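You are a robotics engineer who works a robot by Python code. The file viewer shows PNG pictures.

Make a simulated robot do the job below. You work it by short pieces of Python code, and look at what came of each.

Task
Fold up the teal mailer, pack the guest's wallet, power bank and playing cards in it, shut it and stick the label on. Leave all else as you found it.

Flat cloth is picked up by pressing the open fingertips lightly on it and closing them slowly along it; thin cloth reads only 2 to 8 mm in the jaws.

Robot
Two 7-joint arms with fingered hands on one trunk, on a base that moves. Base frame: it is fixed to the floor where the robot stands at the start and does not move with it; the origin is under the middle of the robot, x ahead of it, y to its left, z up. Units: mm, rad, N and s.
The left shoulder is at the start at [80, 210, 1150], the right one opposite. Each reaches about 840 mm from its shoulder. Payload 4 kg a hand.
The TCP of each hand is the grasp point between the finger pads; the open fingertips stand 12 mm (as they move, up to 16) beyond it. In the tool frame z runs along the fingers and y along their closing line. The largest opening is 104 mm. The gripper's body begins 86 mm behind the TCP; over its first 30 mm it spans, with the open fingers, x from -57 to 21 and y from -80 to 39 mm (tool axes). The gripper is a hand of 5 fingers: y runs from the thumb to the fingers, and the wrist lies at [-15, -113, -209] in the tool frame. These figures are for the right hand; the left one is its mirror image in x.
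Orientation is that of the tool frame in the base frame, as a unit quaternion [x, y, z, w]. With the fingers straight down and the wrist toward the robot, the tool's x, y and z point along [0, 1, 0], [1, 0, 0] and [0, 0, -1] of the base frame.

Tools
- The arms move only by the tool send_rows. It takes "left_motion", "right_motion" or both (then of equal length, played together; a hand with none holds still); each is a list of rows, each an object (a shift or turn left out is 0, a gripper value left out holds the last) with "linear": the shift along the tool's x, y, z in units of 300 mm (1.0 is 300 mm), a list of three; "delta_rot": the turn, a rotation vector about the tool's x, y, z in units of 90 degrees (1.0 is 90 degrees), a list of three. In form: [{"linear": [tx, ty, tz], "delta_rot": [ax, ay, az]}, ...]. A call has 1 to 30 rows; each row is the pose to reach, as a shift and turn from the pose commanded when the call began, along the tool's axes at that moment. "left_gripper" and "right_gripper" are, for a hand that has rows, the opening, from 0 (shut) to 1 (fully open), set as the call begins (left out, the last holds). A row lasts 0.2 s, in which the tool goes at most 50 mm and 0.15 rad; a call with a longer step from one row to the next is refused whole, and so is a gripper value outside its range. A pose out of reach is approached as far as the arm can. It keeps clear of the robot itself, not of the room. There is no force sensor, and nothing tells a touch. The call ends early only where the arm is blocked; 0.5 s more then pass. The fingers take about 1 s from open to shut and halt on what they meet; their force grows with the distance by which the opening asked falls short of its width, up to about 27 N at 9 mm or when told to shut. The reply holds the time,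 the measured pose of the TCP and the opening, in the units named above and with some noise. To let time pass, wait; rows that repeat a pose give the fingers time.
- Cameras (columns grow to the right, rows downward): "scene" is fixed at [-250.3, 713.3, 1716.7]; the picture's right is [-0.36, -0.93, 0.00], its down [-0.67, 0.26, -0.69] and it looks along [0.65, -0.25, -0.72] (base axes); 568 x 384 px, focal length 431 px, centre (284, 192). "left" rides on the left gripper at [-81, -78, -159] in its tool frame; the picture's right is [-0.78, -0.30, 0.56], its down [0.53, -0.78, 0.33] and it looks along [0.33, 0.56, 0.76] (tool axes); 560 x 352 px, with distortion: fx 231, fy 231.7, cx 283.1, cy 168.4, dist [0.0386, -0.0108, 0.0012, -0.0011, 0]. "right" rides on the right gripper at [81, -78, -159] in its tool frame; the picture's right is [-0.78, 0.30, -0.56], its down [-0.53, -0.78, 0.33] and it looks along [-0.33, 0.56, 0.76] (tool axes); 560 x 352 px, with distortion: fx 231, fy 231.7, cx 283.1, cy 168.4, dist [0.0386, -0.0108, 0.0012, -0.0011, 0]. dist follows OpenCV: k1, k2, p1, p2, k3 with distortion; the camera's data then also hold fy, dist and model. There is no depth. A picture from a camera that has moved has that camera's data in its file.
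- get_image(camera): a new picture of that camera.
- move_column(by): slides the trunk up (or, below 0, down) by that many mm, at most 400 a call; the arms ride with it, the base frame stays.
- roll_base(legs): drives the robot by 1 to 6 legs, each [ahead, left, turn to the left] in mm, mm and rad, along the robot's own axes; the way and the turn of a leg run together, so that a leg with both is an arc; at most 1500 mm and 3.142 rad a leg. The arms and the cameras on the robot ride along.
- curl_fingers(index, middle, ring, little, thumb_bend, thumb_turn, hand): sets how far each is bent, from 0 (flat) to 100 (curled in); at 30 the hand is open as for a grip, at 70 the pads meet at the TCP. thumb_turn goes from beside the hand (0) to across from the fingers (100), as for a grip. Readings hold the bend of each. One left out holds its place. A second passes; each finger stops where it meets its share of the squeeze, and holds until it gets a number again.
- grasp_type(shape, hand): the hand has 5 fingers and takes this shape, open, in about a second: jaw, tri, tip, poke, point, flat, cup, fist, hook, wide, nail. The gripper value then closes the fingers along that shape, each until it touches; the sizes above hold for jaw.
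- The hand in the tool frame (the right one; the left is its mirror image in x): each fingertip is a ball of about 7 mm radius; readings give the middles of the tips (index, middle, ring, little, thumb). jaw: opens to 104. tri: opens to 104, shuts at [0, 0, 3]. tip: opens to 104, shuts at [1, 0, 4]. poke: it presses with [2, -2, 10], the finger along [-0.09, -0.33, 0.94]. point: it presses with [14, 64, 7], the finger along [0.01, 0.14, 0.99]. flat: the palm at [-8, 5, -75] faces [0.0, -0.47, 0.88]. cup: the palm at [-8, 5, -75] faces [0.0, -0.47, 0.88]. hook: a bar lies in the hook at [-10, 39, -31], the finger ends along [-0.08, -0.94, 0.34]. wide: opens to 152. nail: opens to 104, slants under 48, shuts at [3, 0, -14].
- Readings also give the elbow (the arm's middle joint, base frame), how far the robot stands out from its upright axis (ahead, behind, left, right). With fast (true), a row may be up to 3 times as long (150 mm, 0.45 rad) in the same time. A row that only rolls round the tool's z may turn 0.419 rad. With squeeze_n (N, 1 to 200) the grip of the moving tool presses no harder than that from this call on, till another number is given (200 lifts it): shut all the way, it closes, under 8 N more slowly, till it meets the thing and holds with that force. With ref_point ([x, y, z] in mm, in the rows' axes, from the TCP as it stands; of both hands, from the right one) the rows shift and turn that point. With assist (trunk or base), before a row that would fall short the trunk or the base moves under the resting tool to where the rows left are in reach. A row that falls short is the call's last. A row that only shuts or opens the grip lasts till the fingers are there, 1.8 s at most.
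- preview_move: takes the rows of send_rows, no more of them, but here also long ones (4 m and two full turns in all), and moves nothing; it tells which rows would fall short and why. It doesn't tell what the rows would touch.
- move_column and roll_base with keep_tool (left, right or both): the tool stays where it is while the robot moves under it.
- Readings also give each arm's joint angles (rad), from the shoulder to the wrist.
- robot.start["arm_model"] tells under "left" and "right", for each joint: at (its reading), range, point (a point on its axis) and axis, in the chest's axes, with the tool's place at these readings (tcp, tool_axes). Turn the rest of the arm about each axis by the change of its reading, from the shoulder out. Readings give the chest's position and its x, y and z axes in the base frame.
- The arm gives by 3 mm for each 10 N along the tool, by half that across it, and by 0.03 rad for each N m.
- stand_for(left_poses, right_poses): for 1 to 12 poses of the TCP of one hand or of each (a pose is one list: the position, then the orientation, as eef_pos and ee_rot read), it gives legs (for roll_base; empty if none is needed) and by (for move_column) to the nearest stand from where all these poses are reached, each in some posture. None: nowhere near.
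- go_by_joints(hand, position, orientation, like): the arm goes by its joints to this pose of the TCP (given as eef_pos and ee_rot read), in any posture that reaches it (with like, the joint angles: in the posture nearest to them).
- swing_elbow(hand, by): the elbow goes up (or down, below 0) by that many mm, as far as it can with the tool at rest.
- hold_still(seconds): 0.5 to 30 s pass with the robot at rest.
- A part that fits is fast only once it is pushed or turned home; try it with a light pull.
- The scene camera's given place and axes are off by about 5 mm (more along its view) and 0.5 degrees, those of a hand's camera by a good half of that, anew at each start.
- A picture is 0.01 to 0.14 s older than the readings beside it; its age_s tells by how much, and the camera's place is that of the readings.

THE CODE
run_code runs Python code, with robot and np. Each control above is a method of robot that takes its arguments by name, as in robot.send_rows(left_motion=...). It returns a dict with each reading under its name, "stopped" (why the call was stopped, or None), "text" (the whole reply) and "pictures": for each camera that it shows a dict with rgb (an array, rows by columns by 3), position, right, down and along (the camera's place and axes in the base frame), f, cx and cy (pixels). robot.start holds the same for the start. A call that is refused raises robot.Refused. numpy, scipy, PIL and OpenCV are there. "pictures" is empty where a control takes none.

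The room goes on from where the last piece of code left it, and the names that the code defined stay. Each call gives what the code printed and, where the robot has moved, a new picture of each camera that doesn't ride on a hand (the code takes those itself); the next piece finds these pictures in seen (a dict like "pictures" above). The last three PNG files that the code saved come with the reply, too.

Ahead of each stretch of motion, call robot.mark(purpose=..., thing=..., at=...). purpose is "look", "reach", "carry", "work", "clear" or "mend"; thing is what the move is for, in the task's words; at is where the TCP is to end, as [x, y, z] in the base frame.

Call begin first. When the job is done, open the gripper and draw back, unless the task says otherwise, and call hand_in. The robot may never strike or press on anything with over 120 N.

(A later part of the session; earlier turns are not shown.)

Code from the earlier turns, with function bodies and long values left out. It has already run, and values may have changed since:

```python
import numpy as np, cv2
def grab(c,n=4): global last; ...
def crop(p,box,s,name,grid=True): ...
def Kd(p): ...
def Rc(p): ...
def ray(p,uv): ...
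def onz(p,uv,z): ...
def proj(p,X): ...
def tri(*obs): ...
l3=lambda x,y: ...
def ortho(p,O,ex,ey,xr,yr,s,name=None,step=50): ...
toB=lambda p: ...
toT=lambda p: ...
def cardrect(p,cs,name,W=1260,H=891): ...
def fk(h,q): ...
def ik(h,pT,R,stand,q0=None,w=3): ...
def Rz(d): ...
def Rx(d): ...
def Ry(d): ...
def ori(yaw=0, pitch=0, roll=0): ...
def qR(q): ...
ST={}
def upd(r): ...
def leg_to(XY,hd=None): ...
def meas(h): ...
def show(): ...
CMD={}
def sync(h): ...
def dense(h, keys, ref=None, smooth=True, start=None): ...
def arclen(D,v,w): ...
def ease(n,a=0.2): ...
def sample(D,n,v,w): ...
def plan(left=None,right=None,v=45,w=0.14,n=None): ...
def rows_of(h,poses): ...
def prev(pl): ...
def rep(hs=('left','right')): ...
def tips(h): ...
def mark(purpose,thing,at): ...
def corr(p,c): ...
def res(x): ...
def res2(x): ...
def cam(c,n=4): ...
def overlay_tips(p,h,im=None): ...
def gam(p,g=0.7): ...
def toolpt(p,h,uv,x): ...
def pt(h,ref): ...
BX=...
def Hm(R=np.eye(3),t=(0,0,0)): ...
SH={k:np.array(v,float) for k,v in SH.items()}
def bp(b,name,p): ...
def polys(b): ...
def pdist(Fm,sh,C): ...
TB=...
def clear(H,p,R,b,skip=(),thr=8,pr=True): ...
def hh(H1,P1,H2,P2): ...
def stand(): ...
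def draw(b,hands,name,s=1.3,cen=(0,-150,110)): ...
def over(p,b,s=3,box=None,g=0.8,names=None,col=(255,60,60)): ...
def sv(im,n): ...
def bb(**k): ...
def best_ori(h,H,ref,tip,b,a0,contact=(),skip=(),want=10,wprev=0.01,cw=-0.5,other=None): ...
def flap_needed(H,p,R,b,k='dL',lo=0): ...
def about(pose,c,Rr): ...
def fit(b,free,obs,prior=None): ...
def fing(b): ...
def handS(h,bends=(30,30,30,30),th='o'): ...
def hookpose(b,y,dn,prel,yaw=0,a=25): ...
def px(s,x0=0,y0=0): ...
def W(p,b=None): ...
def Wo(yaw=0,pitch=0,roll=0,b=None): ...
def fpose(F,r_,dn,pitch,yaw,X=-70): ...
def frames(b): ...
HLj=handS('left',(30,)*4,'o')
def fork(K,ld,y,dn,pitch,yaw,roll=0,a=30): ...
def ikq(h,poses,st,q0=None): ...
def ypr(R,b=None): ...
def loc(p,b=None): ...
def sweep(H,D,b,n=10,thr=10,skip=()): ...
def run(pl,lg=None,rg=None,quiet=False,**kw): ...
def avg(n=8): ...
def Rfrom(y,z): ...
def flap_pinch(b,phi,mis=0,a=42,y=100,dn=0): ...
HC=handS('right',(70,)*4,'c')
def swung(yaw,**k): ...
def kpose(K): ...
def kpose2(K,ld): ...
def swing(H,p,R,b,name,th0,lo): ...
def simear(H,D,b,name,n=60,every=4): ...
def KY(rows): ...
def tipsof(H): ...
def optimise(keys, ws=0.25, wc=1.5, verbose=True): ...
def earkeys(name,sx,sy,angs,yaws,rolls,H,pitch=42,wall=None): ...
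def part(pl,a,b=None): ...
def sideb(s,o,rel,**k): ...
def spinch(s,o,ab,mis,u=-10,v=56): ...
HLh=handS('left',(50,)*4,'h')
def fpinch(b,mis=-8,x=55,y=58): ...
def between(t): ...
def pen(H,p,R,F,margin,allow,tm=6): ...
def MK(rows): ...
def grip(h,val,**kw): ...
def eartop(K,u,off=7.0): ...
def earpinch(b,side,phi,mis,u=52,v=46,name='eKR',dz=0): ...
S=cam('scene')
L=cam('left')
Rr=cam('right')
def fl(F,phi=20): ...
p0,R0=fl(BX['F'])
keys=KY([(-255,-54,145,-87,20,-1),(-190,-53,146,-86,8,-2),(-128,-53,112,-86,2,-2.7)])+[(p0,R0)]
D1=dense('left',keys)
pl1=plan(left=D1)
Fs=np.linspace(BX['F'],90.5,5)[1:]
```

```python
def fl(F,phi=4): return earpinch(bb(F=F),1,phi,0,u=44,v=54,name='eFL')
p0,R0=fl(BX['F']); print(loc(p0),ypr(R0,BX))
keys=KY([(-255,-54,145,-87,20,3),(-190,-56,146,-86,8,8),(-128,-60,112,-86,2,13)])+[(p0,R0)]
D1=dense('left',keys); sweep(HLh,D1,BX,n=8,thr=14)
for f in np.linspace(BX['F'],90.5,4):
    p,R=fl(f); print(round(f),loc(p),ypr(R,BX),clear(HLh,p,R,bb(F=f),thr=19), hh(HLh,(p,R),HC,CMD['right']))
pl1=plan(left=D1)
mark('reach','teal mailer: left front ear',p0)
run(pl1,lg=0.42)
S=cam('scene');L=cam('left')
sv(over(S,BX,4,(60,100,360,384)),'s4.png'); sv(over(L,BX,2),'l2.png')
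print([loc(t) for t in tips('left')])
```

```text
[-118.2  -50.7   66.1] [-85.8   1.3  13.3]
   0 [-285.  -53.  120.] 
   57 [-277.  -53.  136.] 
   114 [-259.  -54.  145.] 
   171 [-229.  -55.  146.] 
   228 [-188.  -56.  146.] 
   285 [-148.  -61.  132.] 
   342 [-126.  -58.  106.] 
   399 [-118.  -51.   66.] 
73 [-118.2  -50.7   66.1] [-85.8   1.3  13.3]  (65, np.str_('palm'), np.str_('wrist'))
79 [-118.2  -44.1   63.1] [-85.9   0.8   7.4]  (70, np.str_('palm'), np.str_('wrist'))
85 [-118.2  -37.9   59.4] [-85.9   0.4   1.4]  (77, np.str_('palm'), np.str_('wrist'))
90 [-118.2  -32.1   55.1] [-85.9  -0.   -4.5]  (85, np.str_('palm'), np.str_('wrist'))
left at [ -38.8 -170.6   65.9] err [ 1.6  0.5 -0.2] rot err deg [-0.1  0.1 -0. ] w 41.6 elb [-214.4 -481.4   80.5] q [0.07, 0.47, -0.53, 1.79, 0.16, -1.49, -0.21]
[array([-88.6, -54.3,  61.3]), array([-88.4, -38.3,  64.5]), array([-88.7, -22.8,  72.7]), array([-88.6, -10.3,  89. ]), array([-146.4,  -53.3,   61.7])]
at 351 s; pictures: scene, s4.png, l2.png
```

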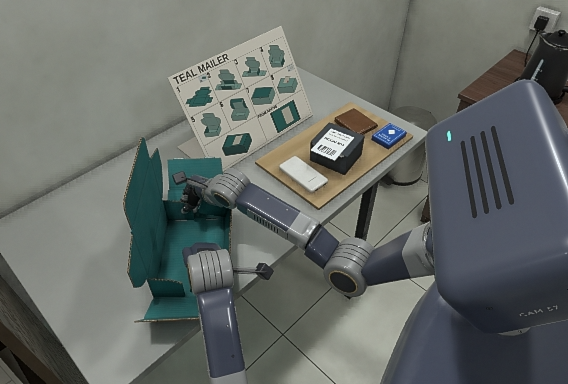

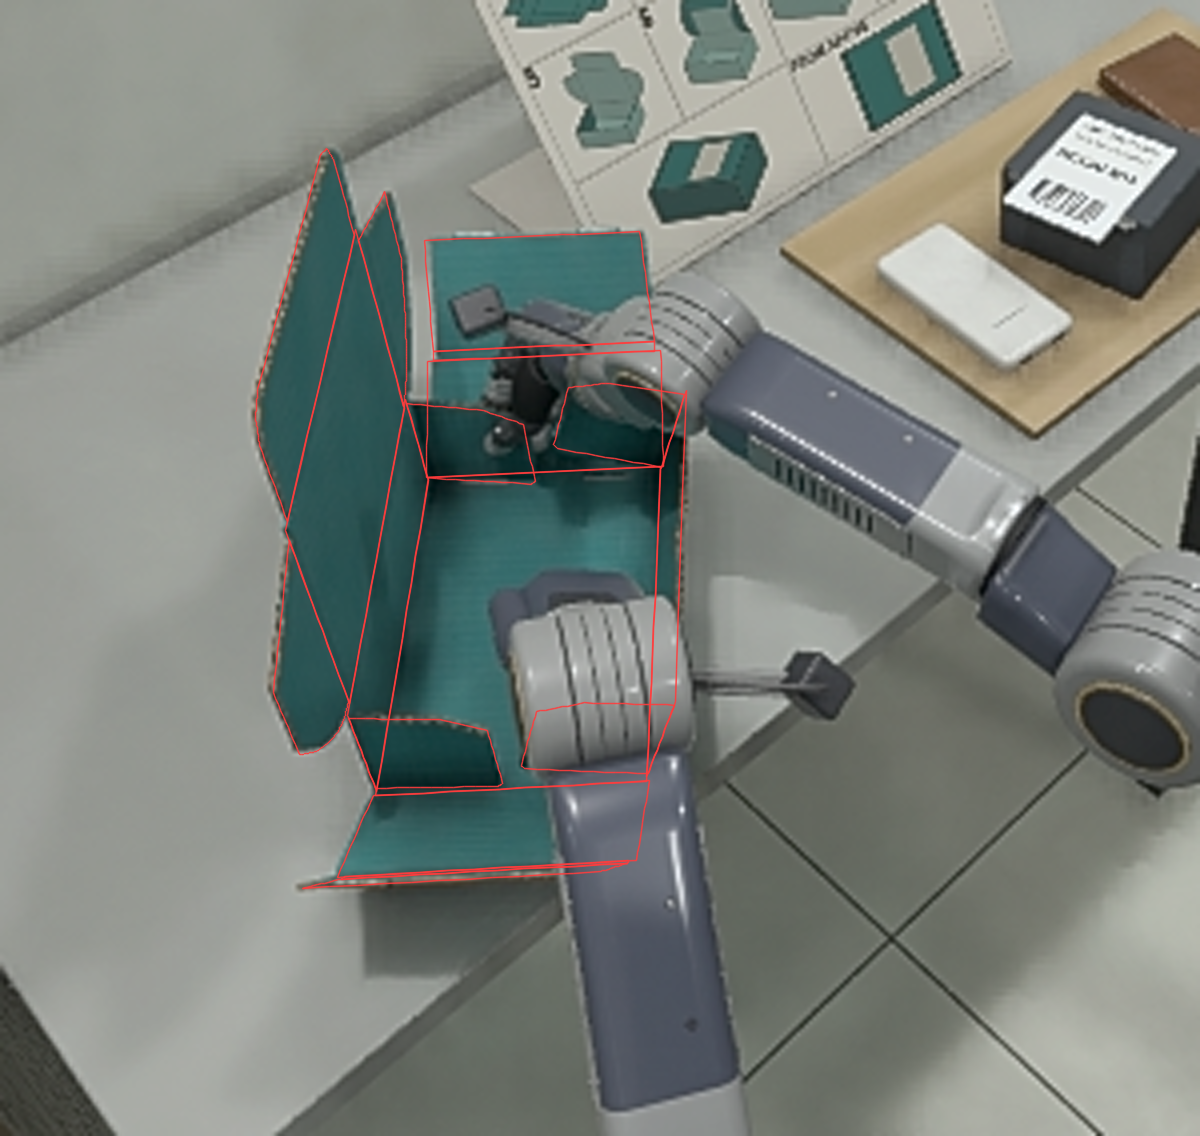

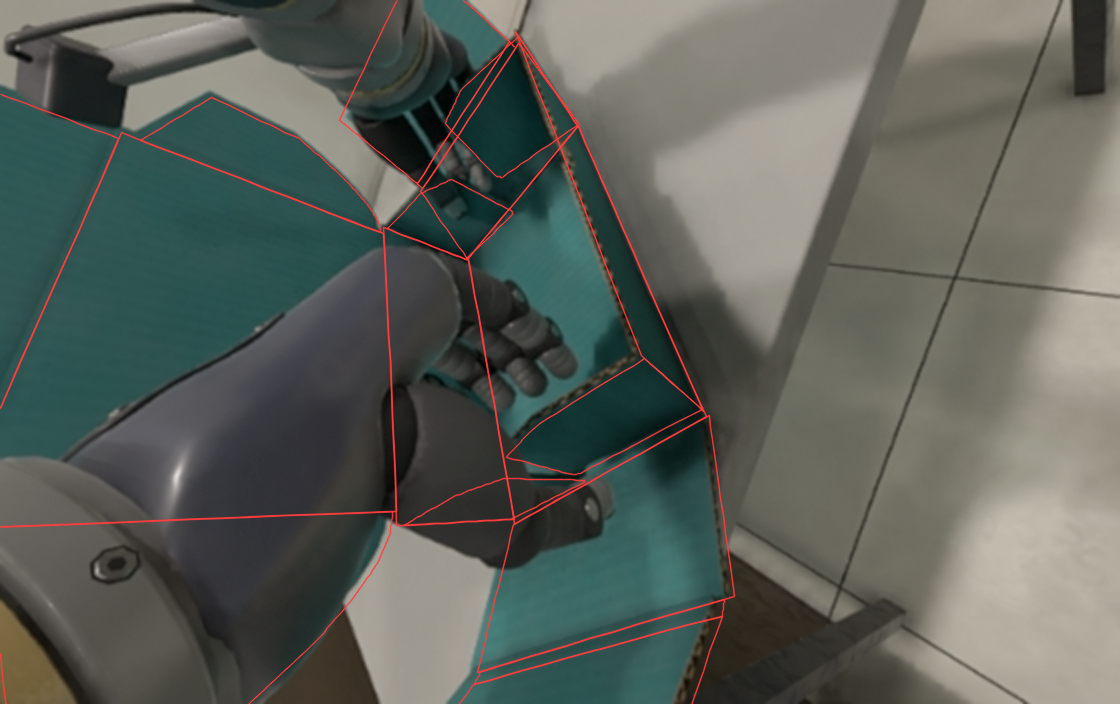

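```python
mark('work','teal mailer: front wall',fl(90.5)[0])
grip('left',0.0,squeeze_n=14)
D2=dense('left',[fl(f) for f in np.linspace(BX['F'],90.5,5)[1:]])
run(plan(left=D2,v=12,w=0.09))
S=cam('scene');L=cam('left')
b=bb(F=90.5)
sv(over(S,b,4,(60,100,360,384)),'s4.png'); sv(over(L,b,2),'l2.png')
print([loc(t) for t in tips('left')])
```

```text
left width 1.0 [70.0, 71.0, 71.0, 71.0, 68.0, 100.0]
left at [ -53.1 -157.    57. ] err [1.1 1.6 1.9] rot err deg [ 0.1  0.  -0.1] w 0.0 elb [-222.5 -461.7   93. ] q [0.14, 0.54, -0.38, 1.62, 0.5, -1.52, -0.27]
[array([-114.6,  -35.8,   53.8]), array([-113.6,  -21.3,   54. ]), array([-116.9,   -4.8,   54.5]), array([-118.5,   10.5,   66.6]), array([-125.6,  -32. ,   53.3])]
at 355 s; pictures: scene, s4.png, l2.png
```

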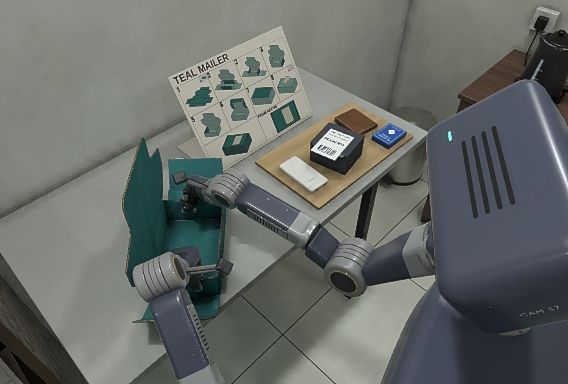

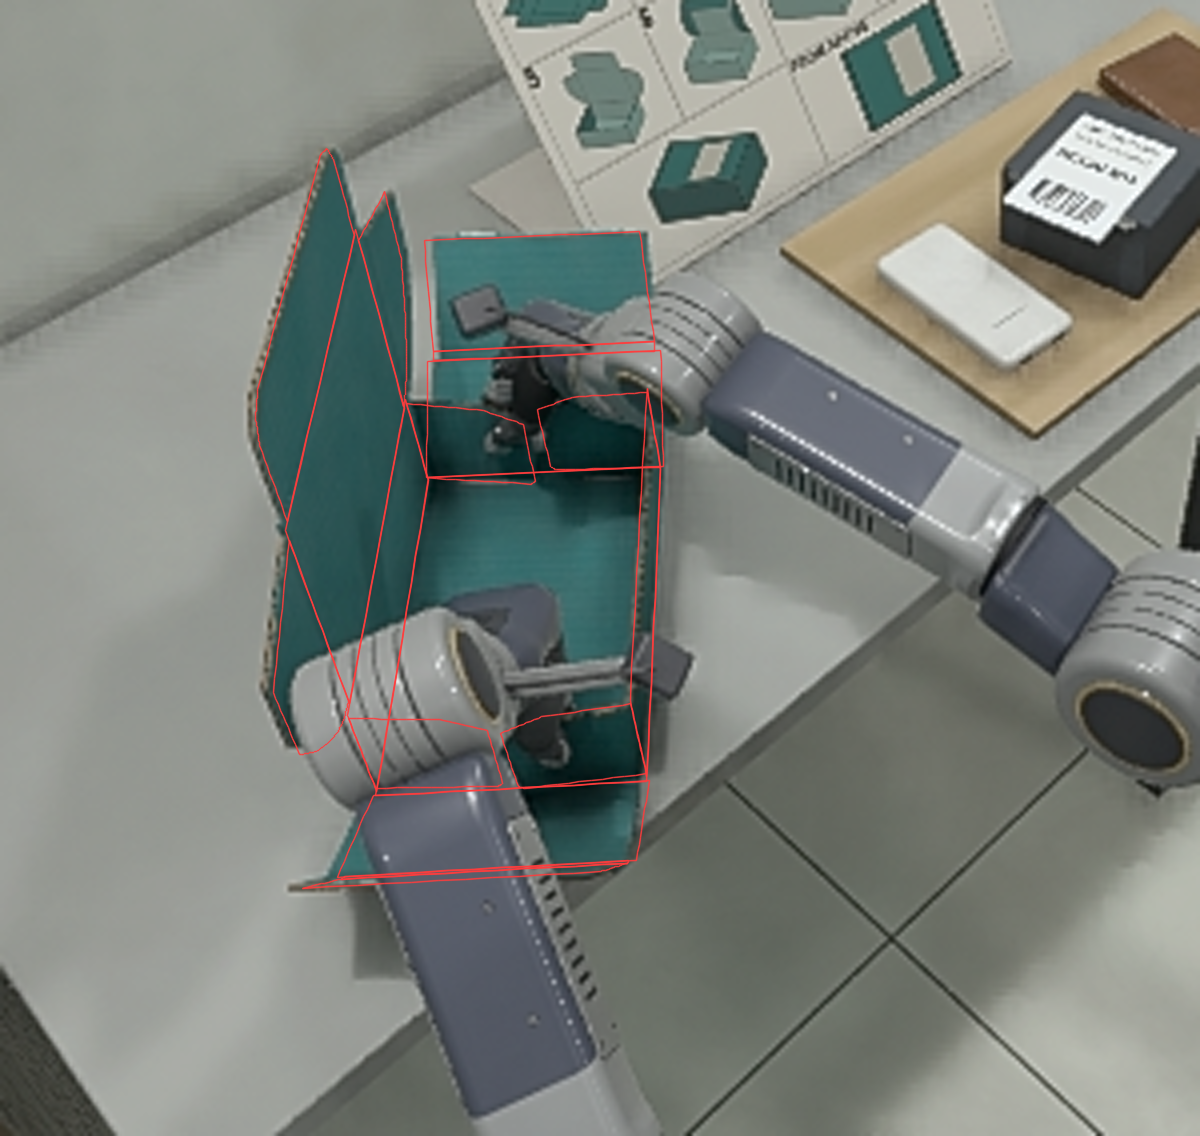

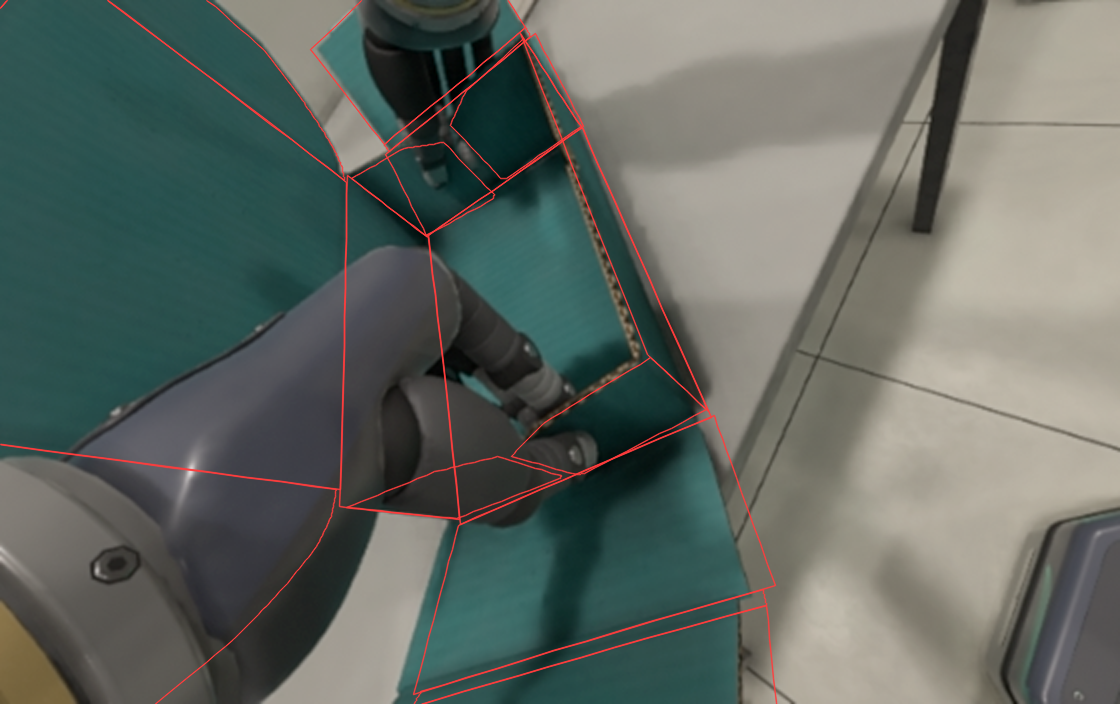

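```python
s4=px(4,60,100); l2=px(2,0,0)
b=fit(bb(F=90.5),['x','y','yaw','F','K'],[(S,'iL',(74,0),s4(328,880)),(S,'iR',(70.5,77),s4(647,232)),(S,'iR',(-70.5,77),s4(431,238)),(S,'tuck',(102,55),s4(328,148)),(S,'dL',(-70,117),s4(263,690)),(L,'F',(115,79),l2(639,357)),(L,'K',(115,79),l2(345,176))][1:])
def Hof(h,g):
    y=7.5+g*52; bend=np.interp(y,[fing(70)[2][0],fing(50)[2][0],fing(30)[2][0]],[70,50,30])
    T=np.array([TB['c'],TB['h'],TB['o']],float); ty=-T[:,2,0]
    TB['t']=[tuple(np.interp(y,ty,T[:,j,k]) for k in range(2)) for j in range(3)]
    return handS(h,(bend,)*4,'t')
for g in (0,0.35,0.62,1): print(g,{k:v.round(1).tolist() for k,v in tipsof(Hof('left',g)).items() if k in('middle','thumb')})
print(fing(30),fing(45),fing(70))
sv(over(S,b,4,(60,100,360,384)),'s4.png'); sv(over(L,b,2),'l2.png')
```

```text
{'x': 2.0, 'y': -48.9, 'yaw': 47.2, 'F': 91.7, 'K': 90.2} rms 0.75
0 {'middle': [11.0, 7.5, 4.0, 7.5], 'thumb': [0.0, -8.0, 3.0, 8.0]}
0.35 {'middle': [11.0, 25.6, 4.0, 7.5], 'thumb': [0.0, -25.7, 2.7, 8.0]}
0.62 {'middle': [11.0, 39.7, 3.6, 7.5], 'thumb': [0.0, -39.7, 2.5, 8.0]}
1 {'middle': [11.0, 59.0, 3.0, 7.5], 'thumb': [0.0, -59.5, 2.0, 8.0]}
[[ 49. -34.]
 [ 55. -15.]
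 [ 59.   3.]] [[ 41.5 -32.1]
 [ 40.6 -14.4]
 [ 39.4   3.6]] [[ 24. -29.]
 [ 14. -12.]
 [  7.   4.]]
at 355 s; pictures: s4.png, l2.png
```

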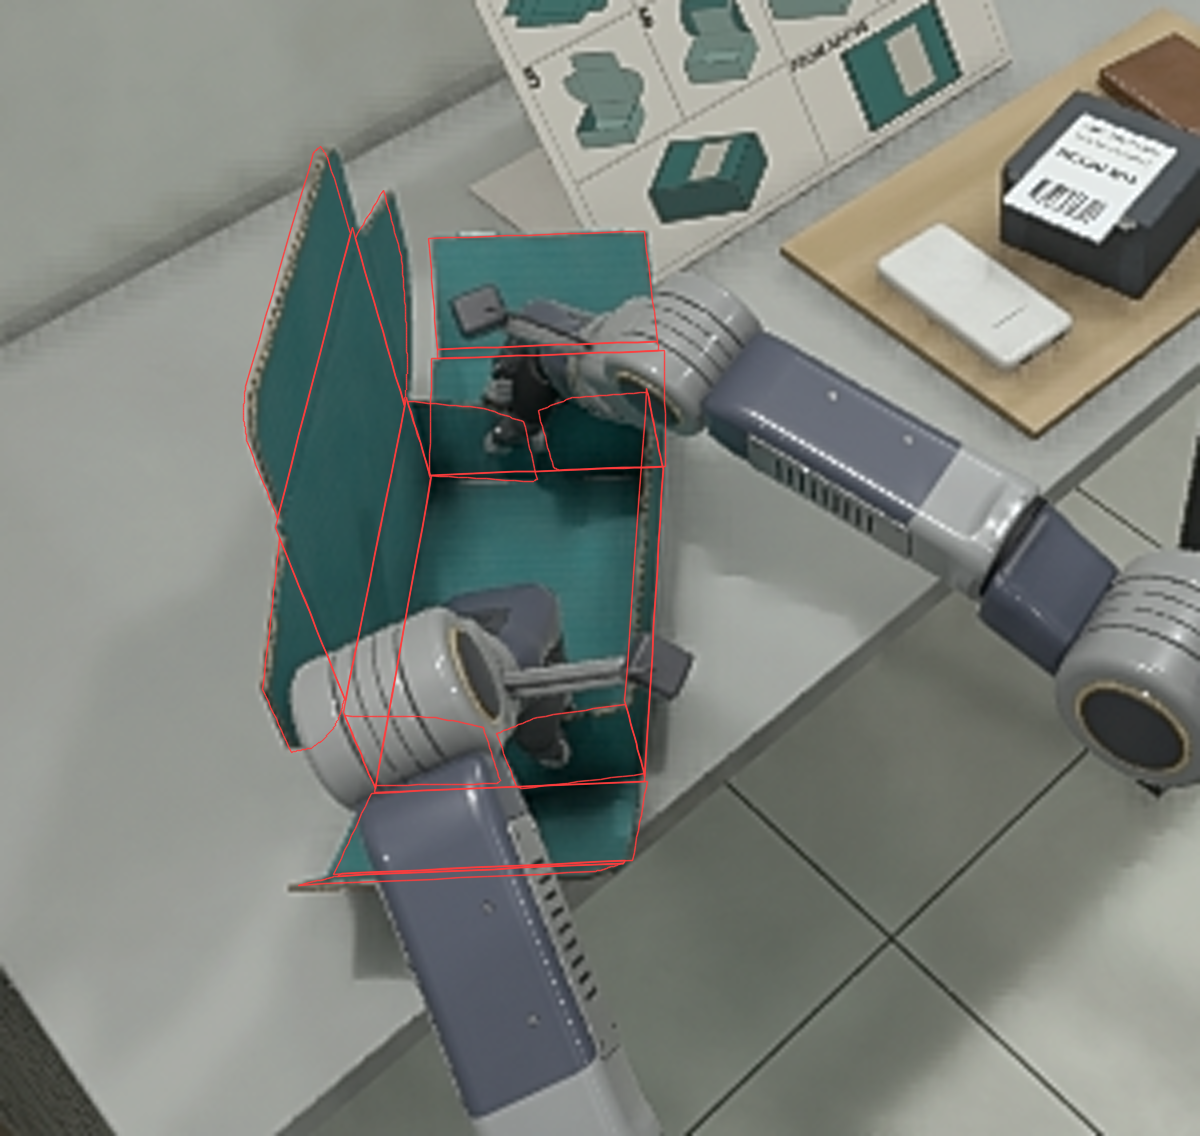

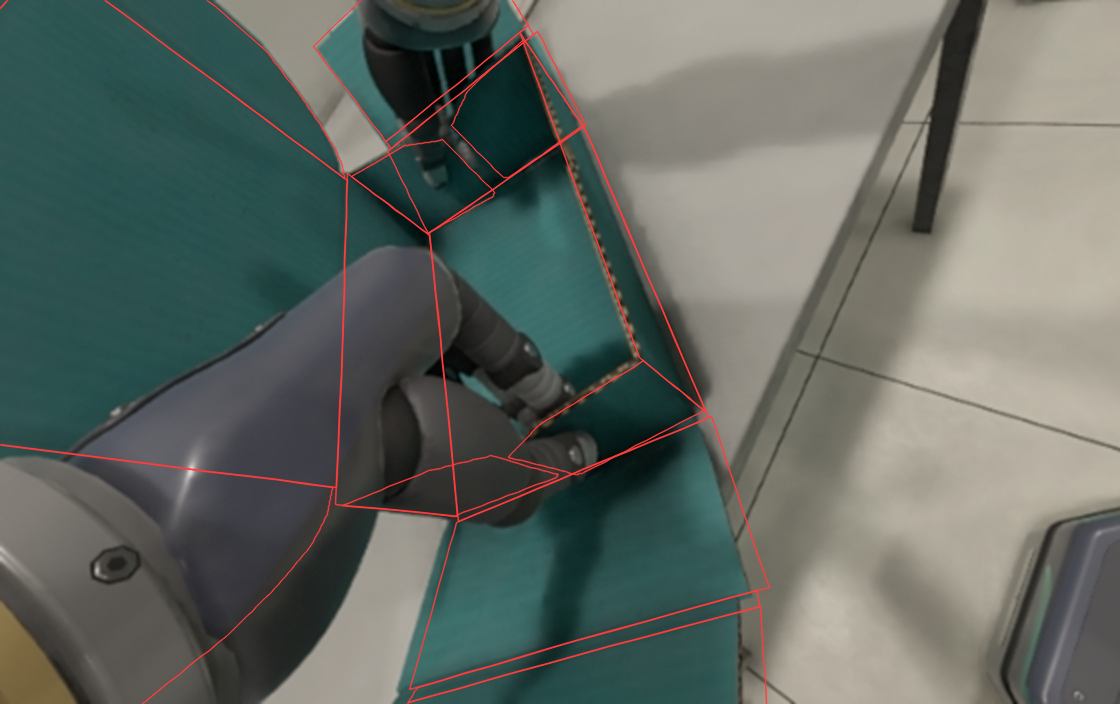

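```python
BX.update(x=2.0,y=-48.7,yaw=46.9,K=90.8,F=80)
def rollpose(s,o,rel,v,pitch,H,Y=3,gap=0,yawoff=0):
    b=sideb(s,o,rel); sg=1 if s=='R' else -1
    c=loc(bp(b,'i'+s,(0,v,-8.4-gap))); R=Wo(90*sg+yawoff,pitch); t=tipsof(H)['middle']
    p=W(c)-R@np.array([0,t[1],t[2]]); q=loc(p); q[1]=Y
    return (W(q),R),b
H62=Hof('left',0.62)
rk=[(29,30.6,64,45,12),(29,30.6,64,45,0),(42,37,61,42,0),(55,45,58,38,0),(68,53,56,34,0),(78,63,54,30,0),(85,75,52,26,0),(89,88,50,22,0),(90,100,50,19,0),(90,112,50,16,0),(90,125,50,12,0)]
PK=[]
for o,rel,v,pt,gap in rk:
    P,b=rollpose('L',o,rel,v,pt,H62,gap=gap); PK.append(P)
    print((o,rel),loc(P[0]).round(0),'thumb',loc(P[0]+P[1]@tipsof(H62)['thumb'][:3]).round(0),clear(H62,*P,b,thr=16),hh(H62,P,HC,CMD['right'])[0])
p=loc(CMD['left'][0])
keys=KY([(p[0]-3,p[1],105,-87,2,-2),(-165,-25,140,-89,12,0),(-235,-8,140,-90,34,0),(-283,1,100,-90,44,0)])+[PK[0]]
D1=dense('left',keys); sweep(H62,D1,BX,n=14,thr=16)
pl1=plan(left=D1); prev(pl1)
prev(plan(left=dense('left',keys+PK[1:])))
```

```text
(29, 30.6) [-272.    3.   64.] thumb [-299.    3.   35.] iL:12(index3) 239
(29, 30.6) [-262.    3.   71.] thumb [-288.    3.   41.] iL:-0(index3) 228
(42, 37) [-231.    3.   95.] thumb [-259.    3.   67.] iL:-0(index3) 193
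(55, 45) [-195.    3.  110.] thumb [-225.    3.   84.] iL:-0(middle3) 158
(68, 53) [-159.    3.  115.] thumb [-191.    3.   90.] dL:11(palm) iL:-0(middle3) 128
(78, 63) [-130.    3.  108.] thumb [-164.    3.   86.] dL:10(palm) iL:-0(index3) 107
(85, 75) [-111.    3.   96.] thumb [-146.    3.   77.] lid:14(little1) dL:10(palm) oL:12(thumb3) sL:12(thumb3) iL:-0(middle3) 96
(89, 88) [-102.    3.   83.] thumb [-138.    3.   66.] eKL:12(thumb3) lid:11(palm) dL:11(palm) oL:10(thumb3) sL:14(thumb3) iL:-0(middle3) 95
(90, 100) [-100.    3.   73.] thumb [-137.    3.   57.] eFL:14(thumb3) eKL:10(thumb3) lid:11(palm) dL:11(palm) oL:10(thumb3) iL:-0(middle3) 96
(90, 112) [-101.    3.   63.] thumb [-139.    3.   50.] eFL:15(thumb3) eKL:13(thumb3) lid:11(palm) dL:12(palm) oL:12(thumb3) iL:-0(index3) 98
(90, 125) [-105.    3.   54.] thumb [-144.    3.   44.] lid:11(palm) dL:12(palm) oL:16(thenar) sL:16(thenar) iL:-0(middle3) 101
   0 [-119.  -34.   55.] 
   31 [-119.  -34.   83.] 
   61 [-122.  -34.  104.] 
   92 [-136.  -31.  125.] 
   123 [-159.  -26.  139.] 
   153 [-176.  -22.  140.] iL:14(thumb3)
   184 [-191.  -19.  140.] iL:4(thumb3)
   215 [-205.  -15.  140.] iL:5(thumb3)
   246 [-220.  -11.  140.] iL:15(thumb3)
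   276 [-236.   -8.  140.] 
   307 [-259.   -3.  130.] 
   338 [-280.    0.  110.] 
   368 [-282.    1.   90.] iL:12(middle3)
   399 [-272.    3.   64.] iL:12(index3)
preview 9 rows: every row is in reach
left fingertips at the last pose, as now bent (base frame): [[163.0, 784.0, 905.0], [167.0, 798.0, 907.0], [170.0, 815.0, 906.0], [165.0, 831.0, 915.0], [156.0, 791.0, 897.0]]
preview 16 rows: every row is in reach
left fingertips at the last pose, as now bent (base frame): [[319.0, 730.0, 893.0], [325.0, 744.0, 895.0], [328.0, 761.0, 896.0], [329.0, 775.0, 909.0], [309.0, 739.0, 891.0]]
at 355 s; pictures: scene
```

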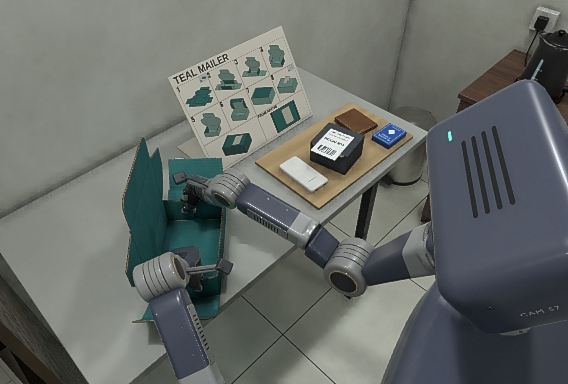

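```python
G1=0.56; H56=Hof('left',G1)
P0,_=rollpose('L',29,30.6,64,45,H56,Y=0,gap=12)
keys=KY([(p[0]-3,p[1],108,-87,2,-2),(-165,-25,152,-89,12,0),(-235,-8,150,-90,34,0),(-284,-1,104,-90,44,0)])+[P0]
D1=dense('left',keys); sweep(H56,D1,BX,n=14,thr=14)
mark('reach','teal mailer: left side wall',P0[0])
grip('left',G1)
run(plan(left=D1))
S=cam('scene');L=cam('left');Rr=cam('right')
sv(over(S,BX,4,(60,100,360,384)),'s4.png'); sv(over(L,BX,2),'l2.png'); sv(over(Rr,BX,2),'r2.png')
print([loc(t) for t in tips('left')])
```

```text
0 [-119.  -34.   55.] 
   31 [-119.  -34.   83.] 
   61 [-122.  -34.  107.] 
   92 [-134.  -32.  131.] 
   123 [-157.  -27.  150.] 
   153 [-174.  -23.  152.] 
   184 [-190.  -19.  152.] 
   215 [-205.  -15.  151.] 
   246 [-221.  -11.  151.] 
   276 [-237.   -8.  150.] 
   307 [-261.   -4.  137.] 
   338 [-281.   -1.  114.] 
   368 [-283.   -1.   92.] 
   399 [-270.    0.   67.] iL:12(middle3)
left width 58.4 [47.0, 48.0, 48.0, 47.0, 47.0, 100.0]
left at [-183.  -243.6   68.3] err [-0.5  2.3  1.5] rot err deg [-0.  -0.2  0. ] w 58.4 elb [-171.9 -634.6   63.1] q [0.63, -0.08, 0.02, 1.83, 1.4, -1.44, -1.36]
[array([-240.2,   -4.2,   90.9]), array([-240.4,   13. ,   91.5]), array([-243. ,   29.6,   94.1]), array([-249.2,   43.9,  104. ]), array([-292.7,    1.5,   39.6])]
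at 359 s; pictures: scene, s4.png, l2.png, r2.png
```

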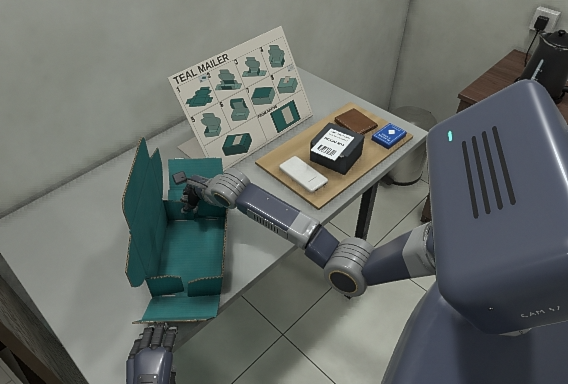

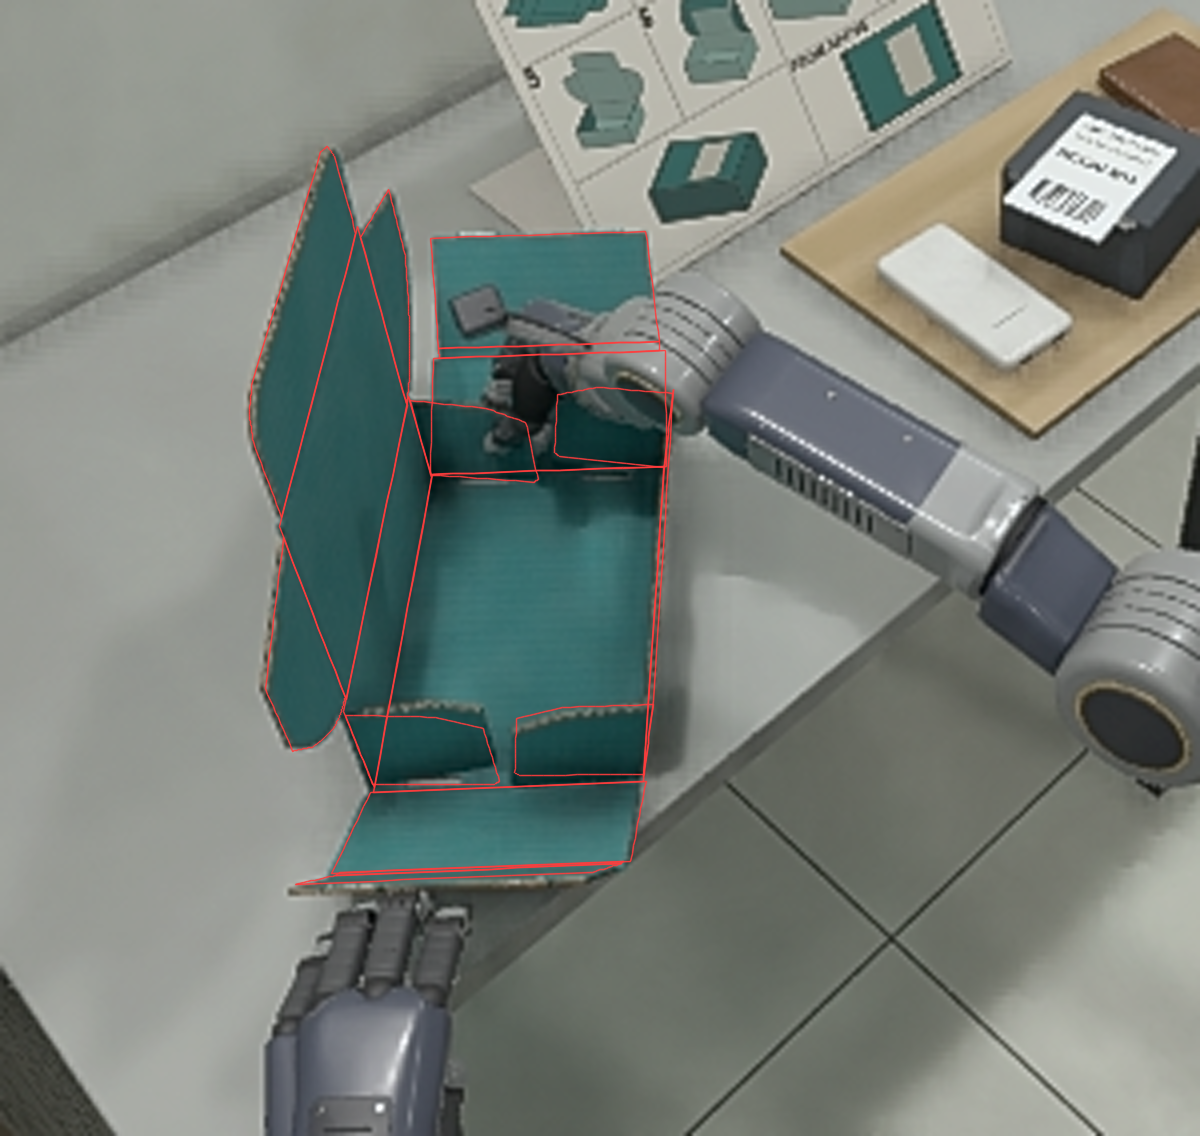

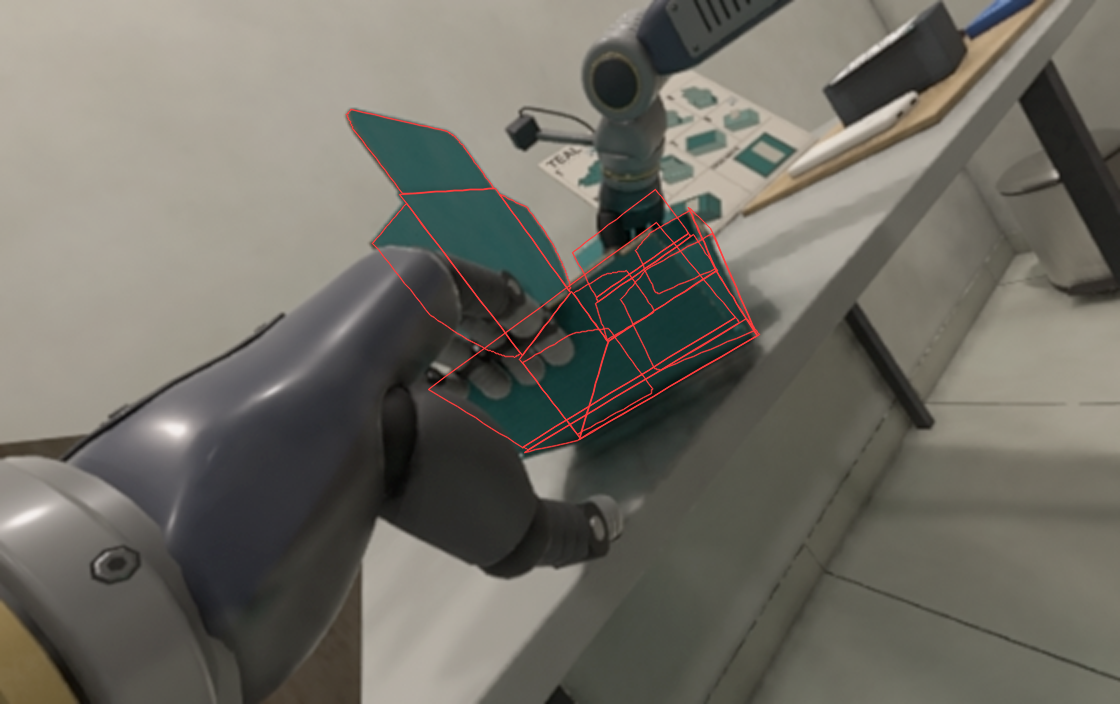

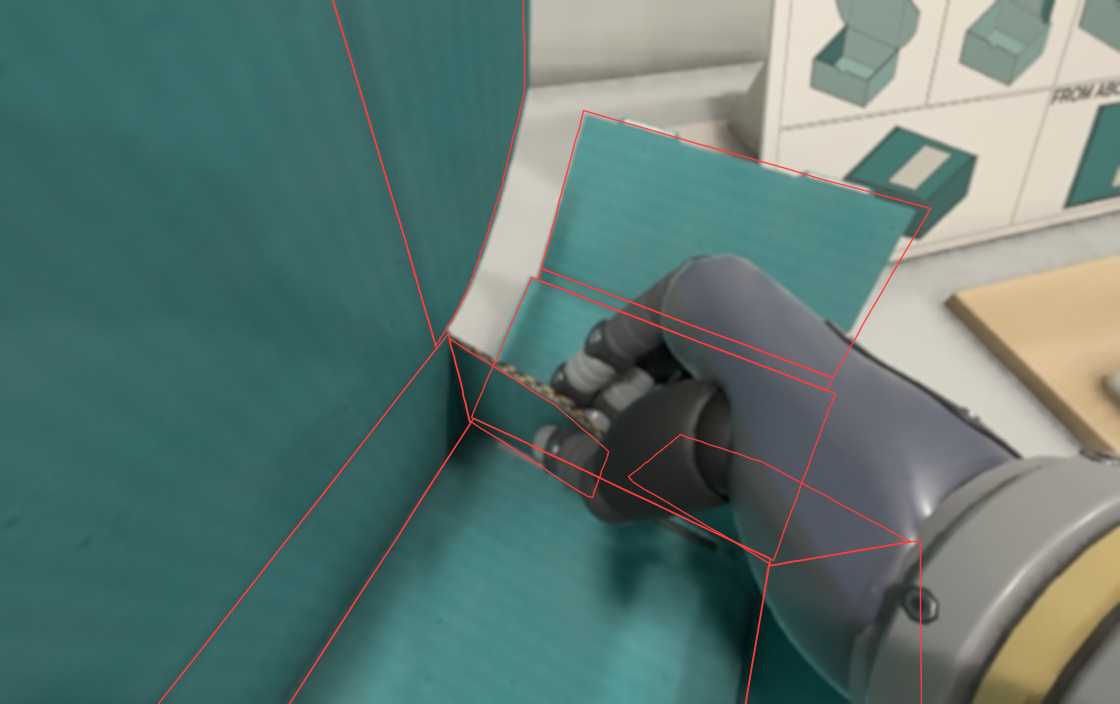

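```python
BX.update(eKL=97,eFL=81,F=80.5)
rk=[(29,30.6,64,45),(42,37,61,42),(55,45,58,38),(68,53,56,34),(78,63,54,30),(85,75,52,26),(89,88,50,22)]
PK=[rollpose('L',*r,H56,Y=0)[0] for r in rk]
mark('work','teal mailer: left side wall',PK[-1][0])
run(plan(left=dense('left',PK),v=20,w=0.1))
b=sideb('L',89,88)
S=cam('scene');L=cam('left');Rr=cam('right')
sv(over(S,b,4,(60,100,360,384)),'s4.png'); sv(over(L,b,2),'l2.png'); sv(over(Rr,b,2),'r2.png')
print([loc(t) for t in tips('left')],ST['left_bend']); rep(['right'])
```

```text
left at [ -64.6 -121.6   86.5] err [ 1.3 -0.4  2. ] rot err deg [ 0.1 -0.3 -0.1] w 58.4 elb [-230.4 -499.9   78. ] q [0.24, 0.42, -0.3, 1.67, 0.74, -1.21, -0.61]
[array([-63.8,  -7.4,  96.3]), array([-65.3,   9.5,  96.1]), array([-65. ,  26.4, 100.3]), array([-66.8,  40.8, 111.9]), array([-132. ,   -1.5,   69.4])] [48.0, 49.0, 48.0, 47.0, 47.0, 100.0]
right at [58.9 51.6 45.1] err [-1.8 -0.3  1.9] rot err deg [ 0.6 -0.3 -0.1] w 0.1 elb [ 165.5 -397.8  139.7] q [-0.28, 0.82, 0.05, 0.93, -0.26, -0.93, 1.11]
at 362 s; pictures: scene, s4.png, l2.png, r2.png
```

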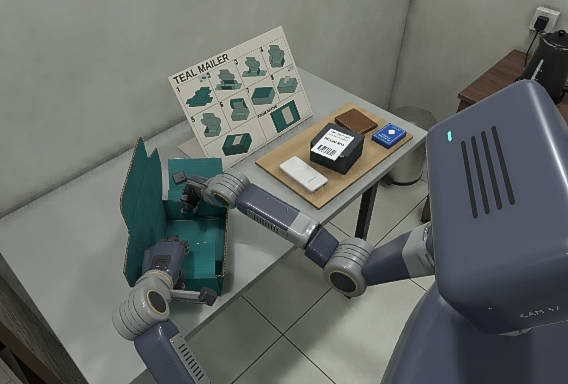

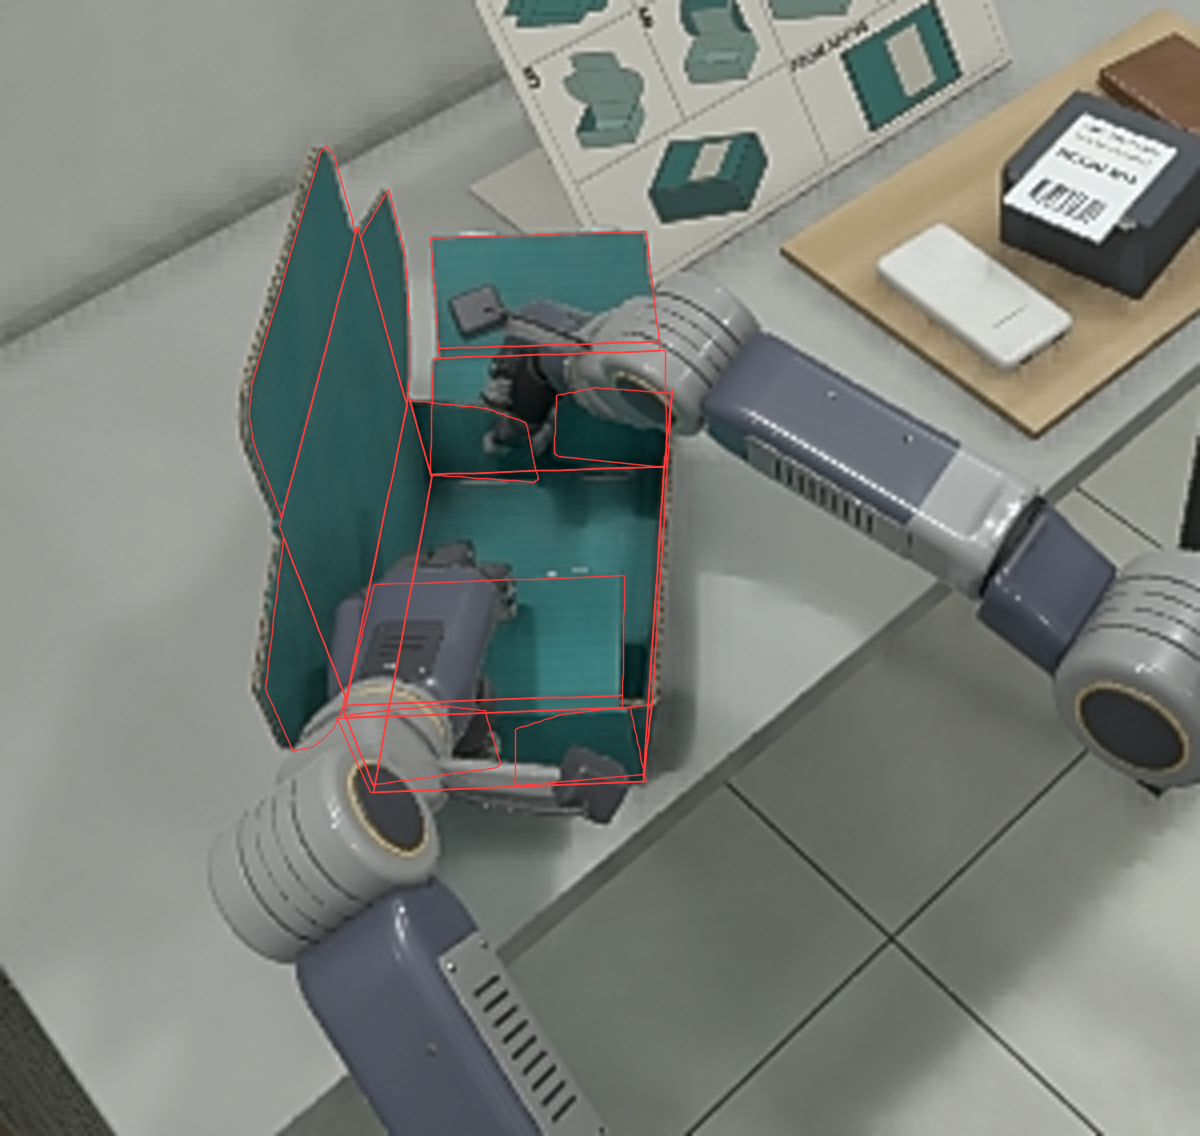

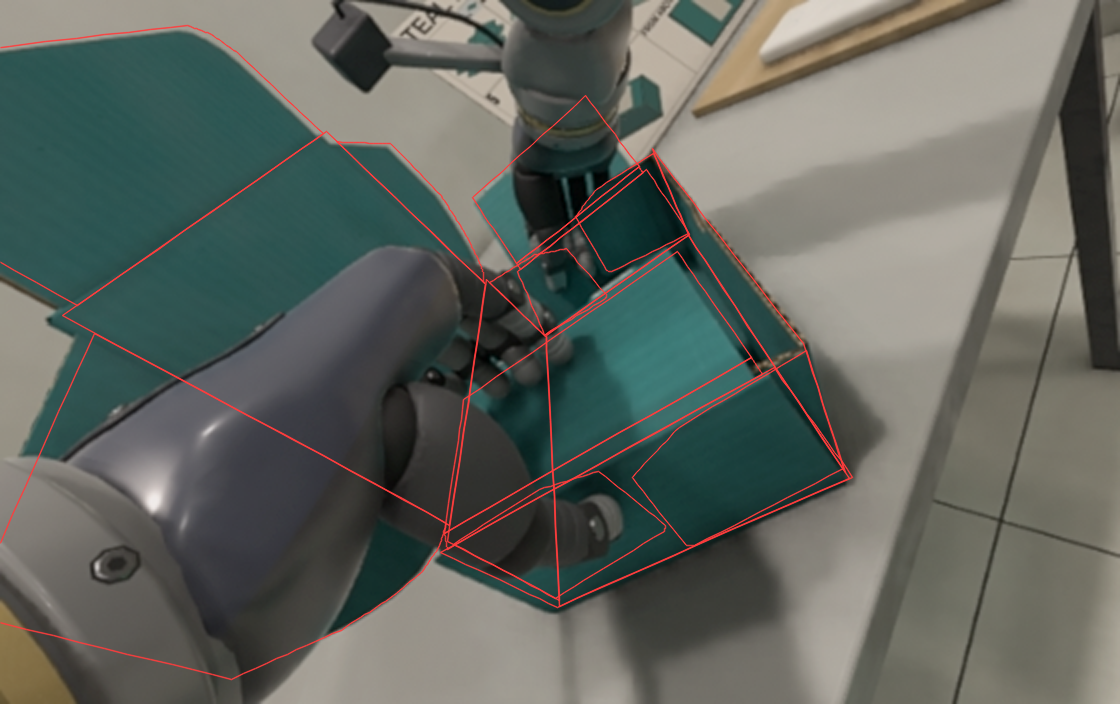

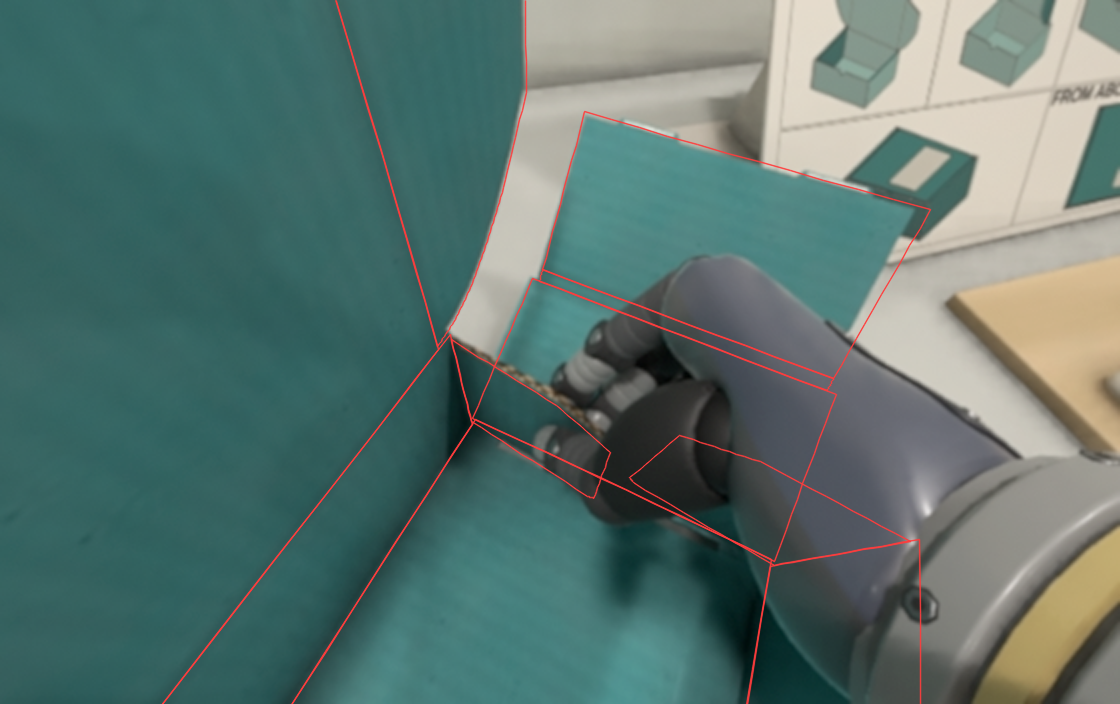

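```python
rk=[(90,100,49,19),(90,111,48,15),(90,121,47,11)]
PK=[rollpose('L',*r,H56,Y=0)[0] for r in rk]
for r,P in zip(rk,PK): print(r,loc(P[0]),'thumb',loc(P[0]+P[1]@tipsof(H56)['thumb'][:3]).round(0),clear(H56,*P,sideb('L',*r[:2]),thr=16))
H30=Hof('left',0.30)
PB=KY([(-105.5,0,43,-90,2,0)])
print(clear(H30,*PB[0],sideb('L',90,152),thr=16))
mark('work','teal mailer: left inner wall',PB[0][0])
run(plan(left=dense('left',PK),v=14,w=0.1))
run(plan(left=dense('left',PB),v=8,w=0.06,n=4),lg=0.30,squeeze_n=200)
b=sideb('L',90,152)
S=cam('scene');L=cam('left');Rr=cam('right')
sv(over(S,b,4,(60,100,360,384)),'s4.png'); sv(over(L,b,2),'l2.png')
print([loc(t) for t in tips('left')],ST['left_bend']); rep(['right'])
```

```text
(90, 100, 49, 19) [-97.8   0.   74. ] thumb [-132.    0.   60.] eFL:6(thumb3) lid:14(palm) dL:14(palm) oL:5(thumb3) sL:12(thumb3) iL:-0(middle3)
(90, 111, 48, 15) [-100.1   -0.    66.5] thumb [-135.    0.   55.] eFL:7(thumb3) lid:14(palm) dL:15(palm) oL:8(thumb3) sL:15(thumb3) iL:-0(middle3)
(90, 121, 47, 11) [-103.5   -0.    60.7] thumb [-139.   -0.   51.] eFL:9(thumb3) lid:14(palm) dL:15(palm) oL:12(thumb3) iL:-0(middle3)
eFL:2(thumb3) eKL:14(thumb3) lid:14(palm) oL:1(thumb3) sL:4(thenar) iL:-2(middle3)
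left at [ -66.4 -122.4   63.8] err [2.3 1.9 3.1] rot err deg [ 0.5 -0.5  0.1] w 59.3 elb [-232.  -476.5   88.7] q [0.21, 0.5, -0.34, 1.6, 0.62, -1.32, -0.52]
left at [ -66.5 -122.1   58.4] err [ 3.6  3.6 15.4] rot err deg [ 2.5 -1.5 -0.1] w 51.2 elb [-231.3 -458.3   98.1] q [0.18, 0.58, -0.37, 1.53, 0.55, -1.4, -0.46]
[array([-65.4,  -5.8,  57.6]), array([-63.2,  10.6,  58.1]), array([-68.2,  26.4,  61.7]), array([-69.1,  41.1,  74.1]), array([-126.5,   -0.2,   53.6])] [49.0, 47.0, 51.0, 52.0, 53.0, 100.0]
right at [60.8 52.  45.8] err [0.1 0.1 2.6] rot err deg [ 0.7 -0.1 -0. ] w 0.1 elb [ 165.5 -397.8  139.7] q [-0.28, 0.82, 0.05, 0.92, -0.26, -0.93, 1.11]
at 365 s; pictures: scene, s4.png, l2.png
```

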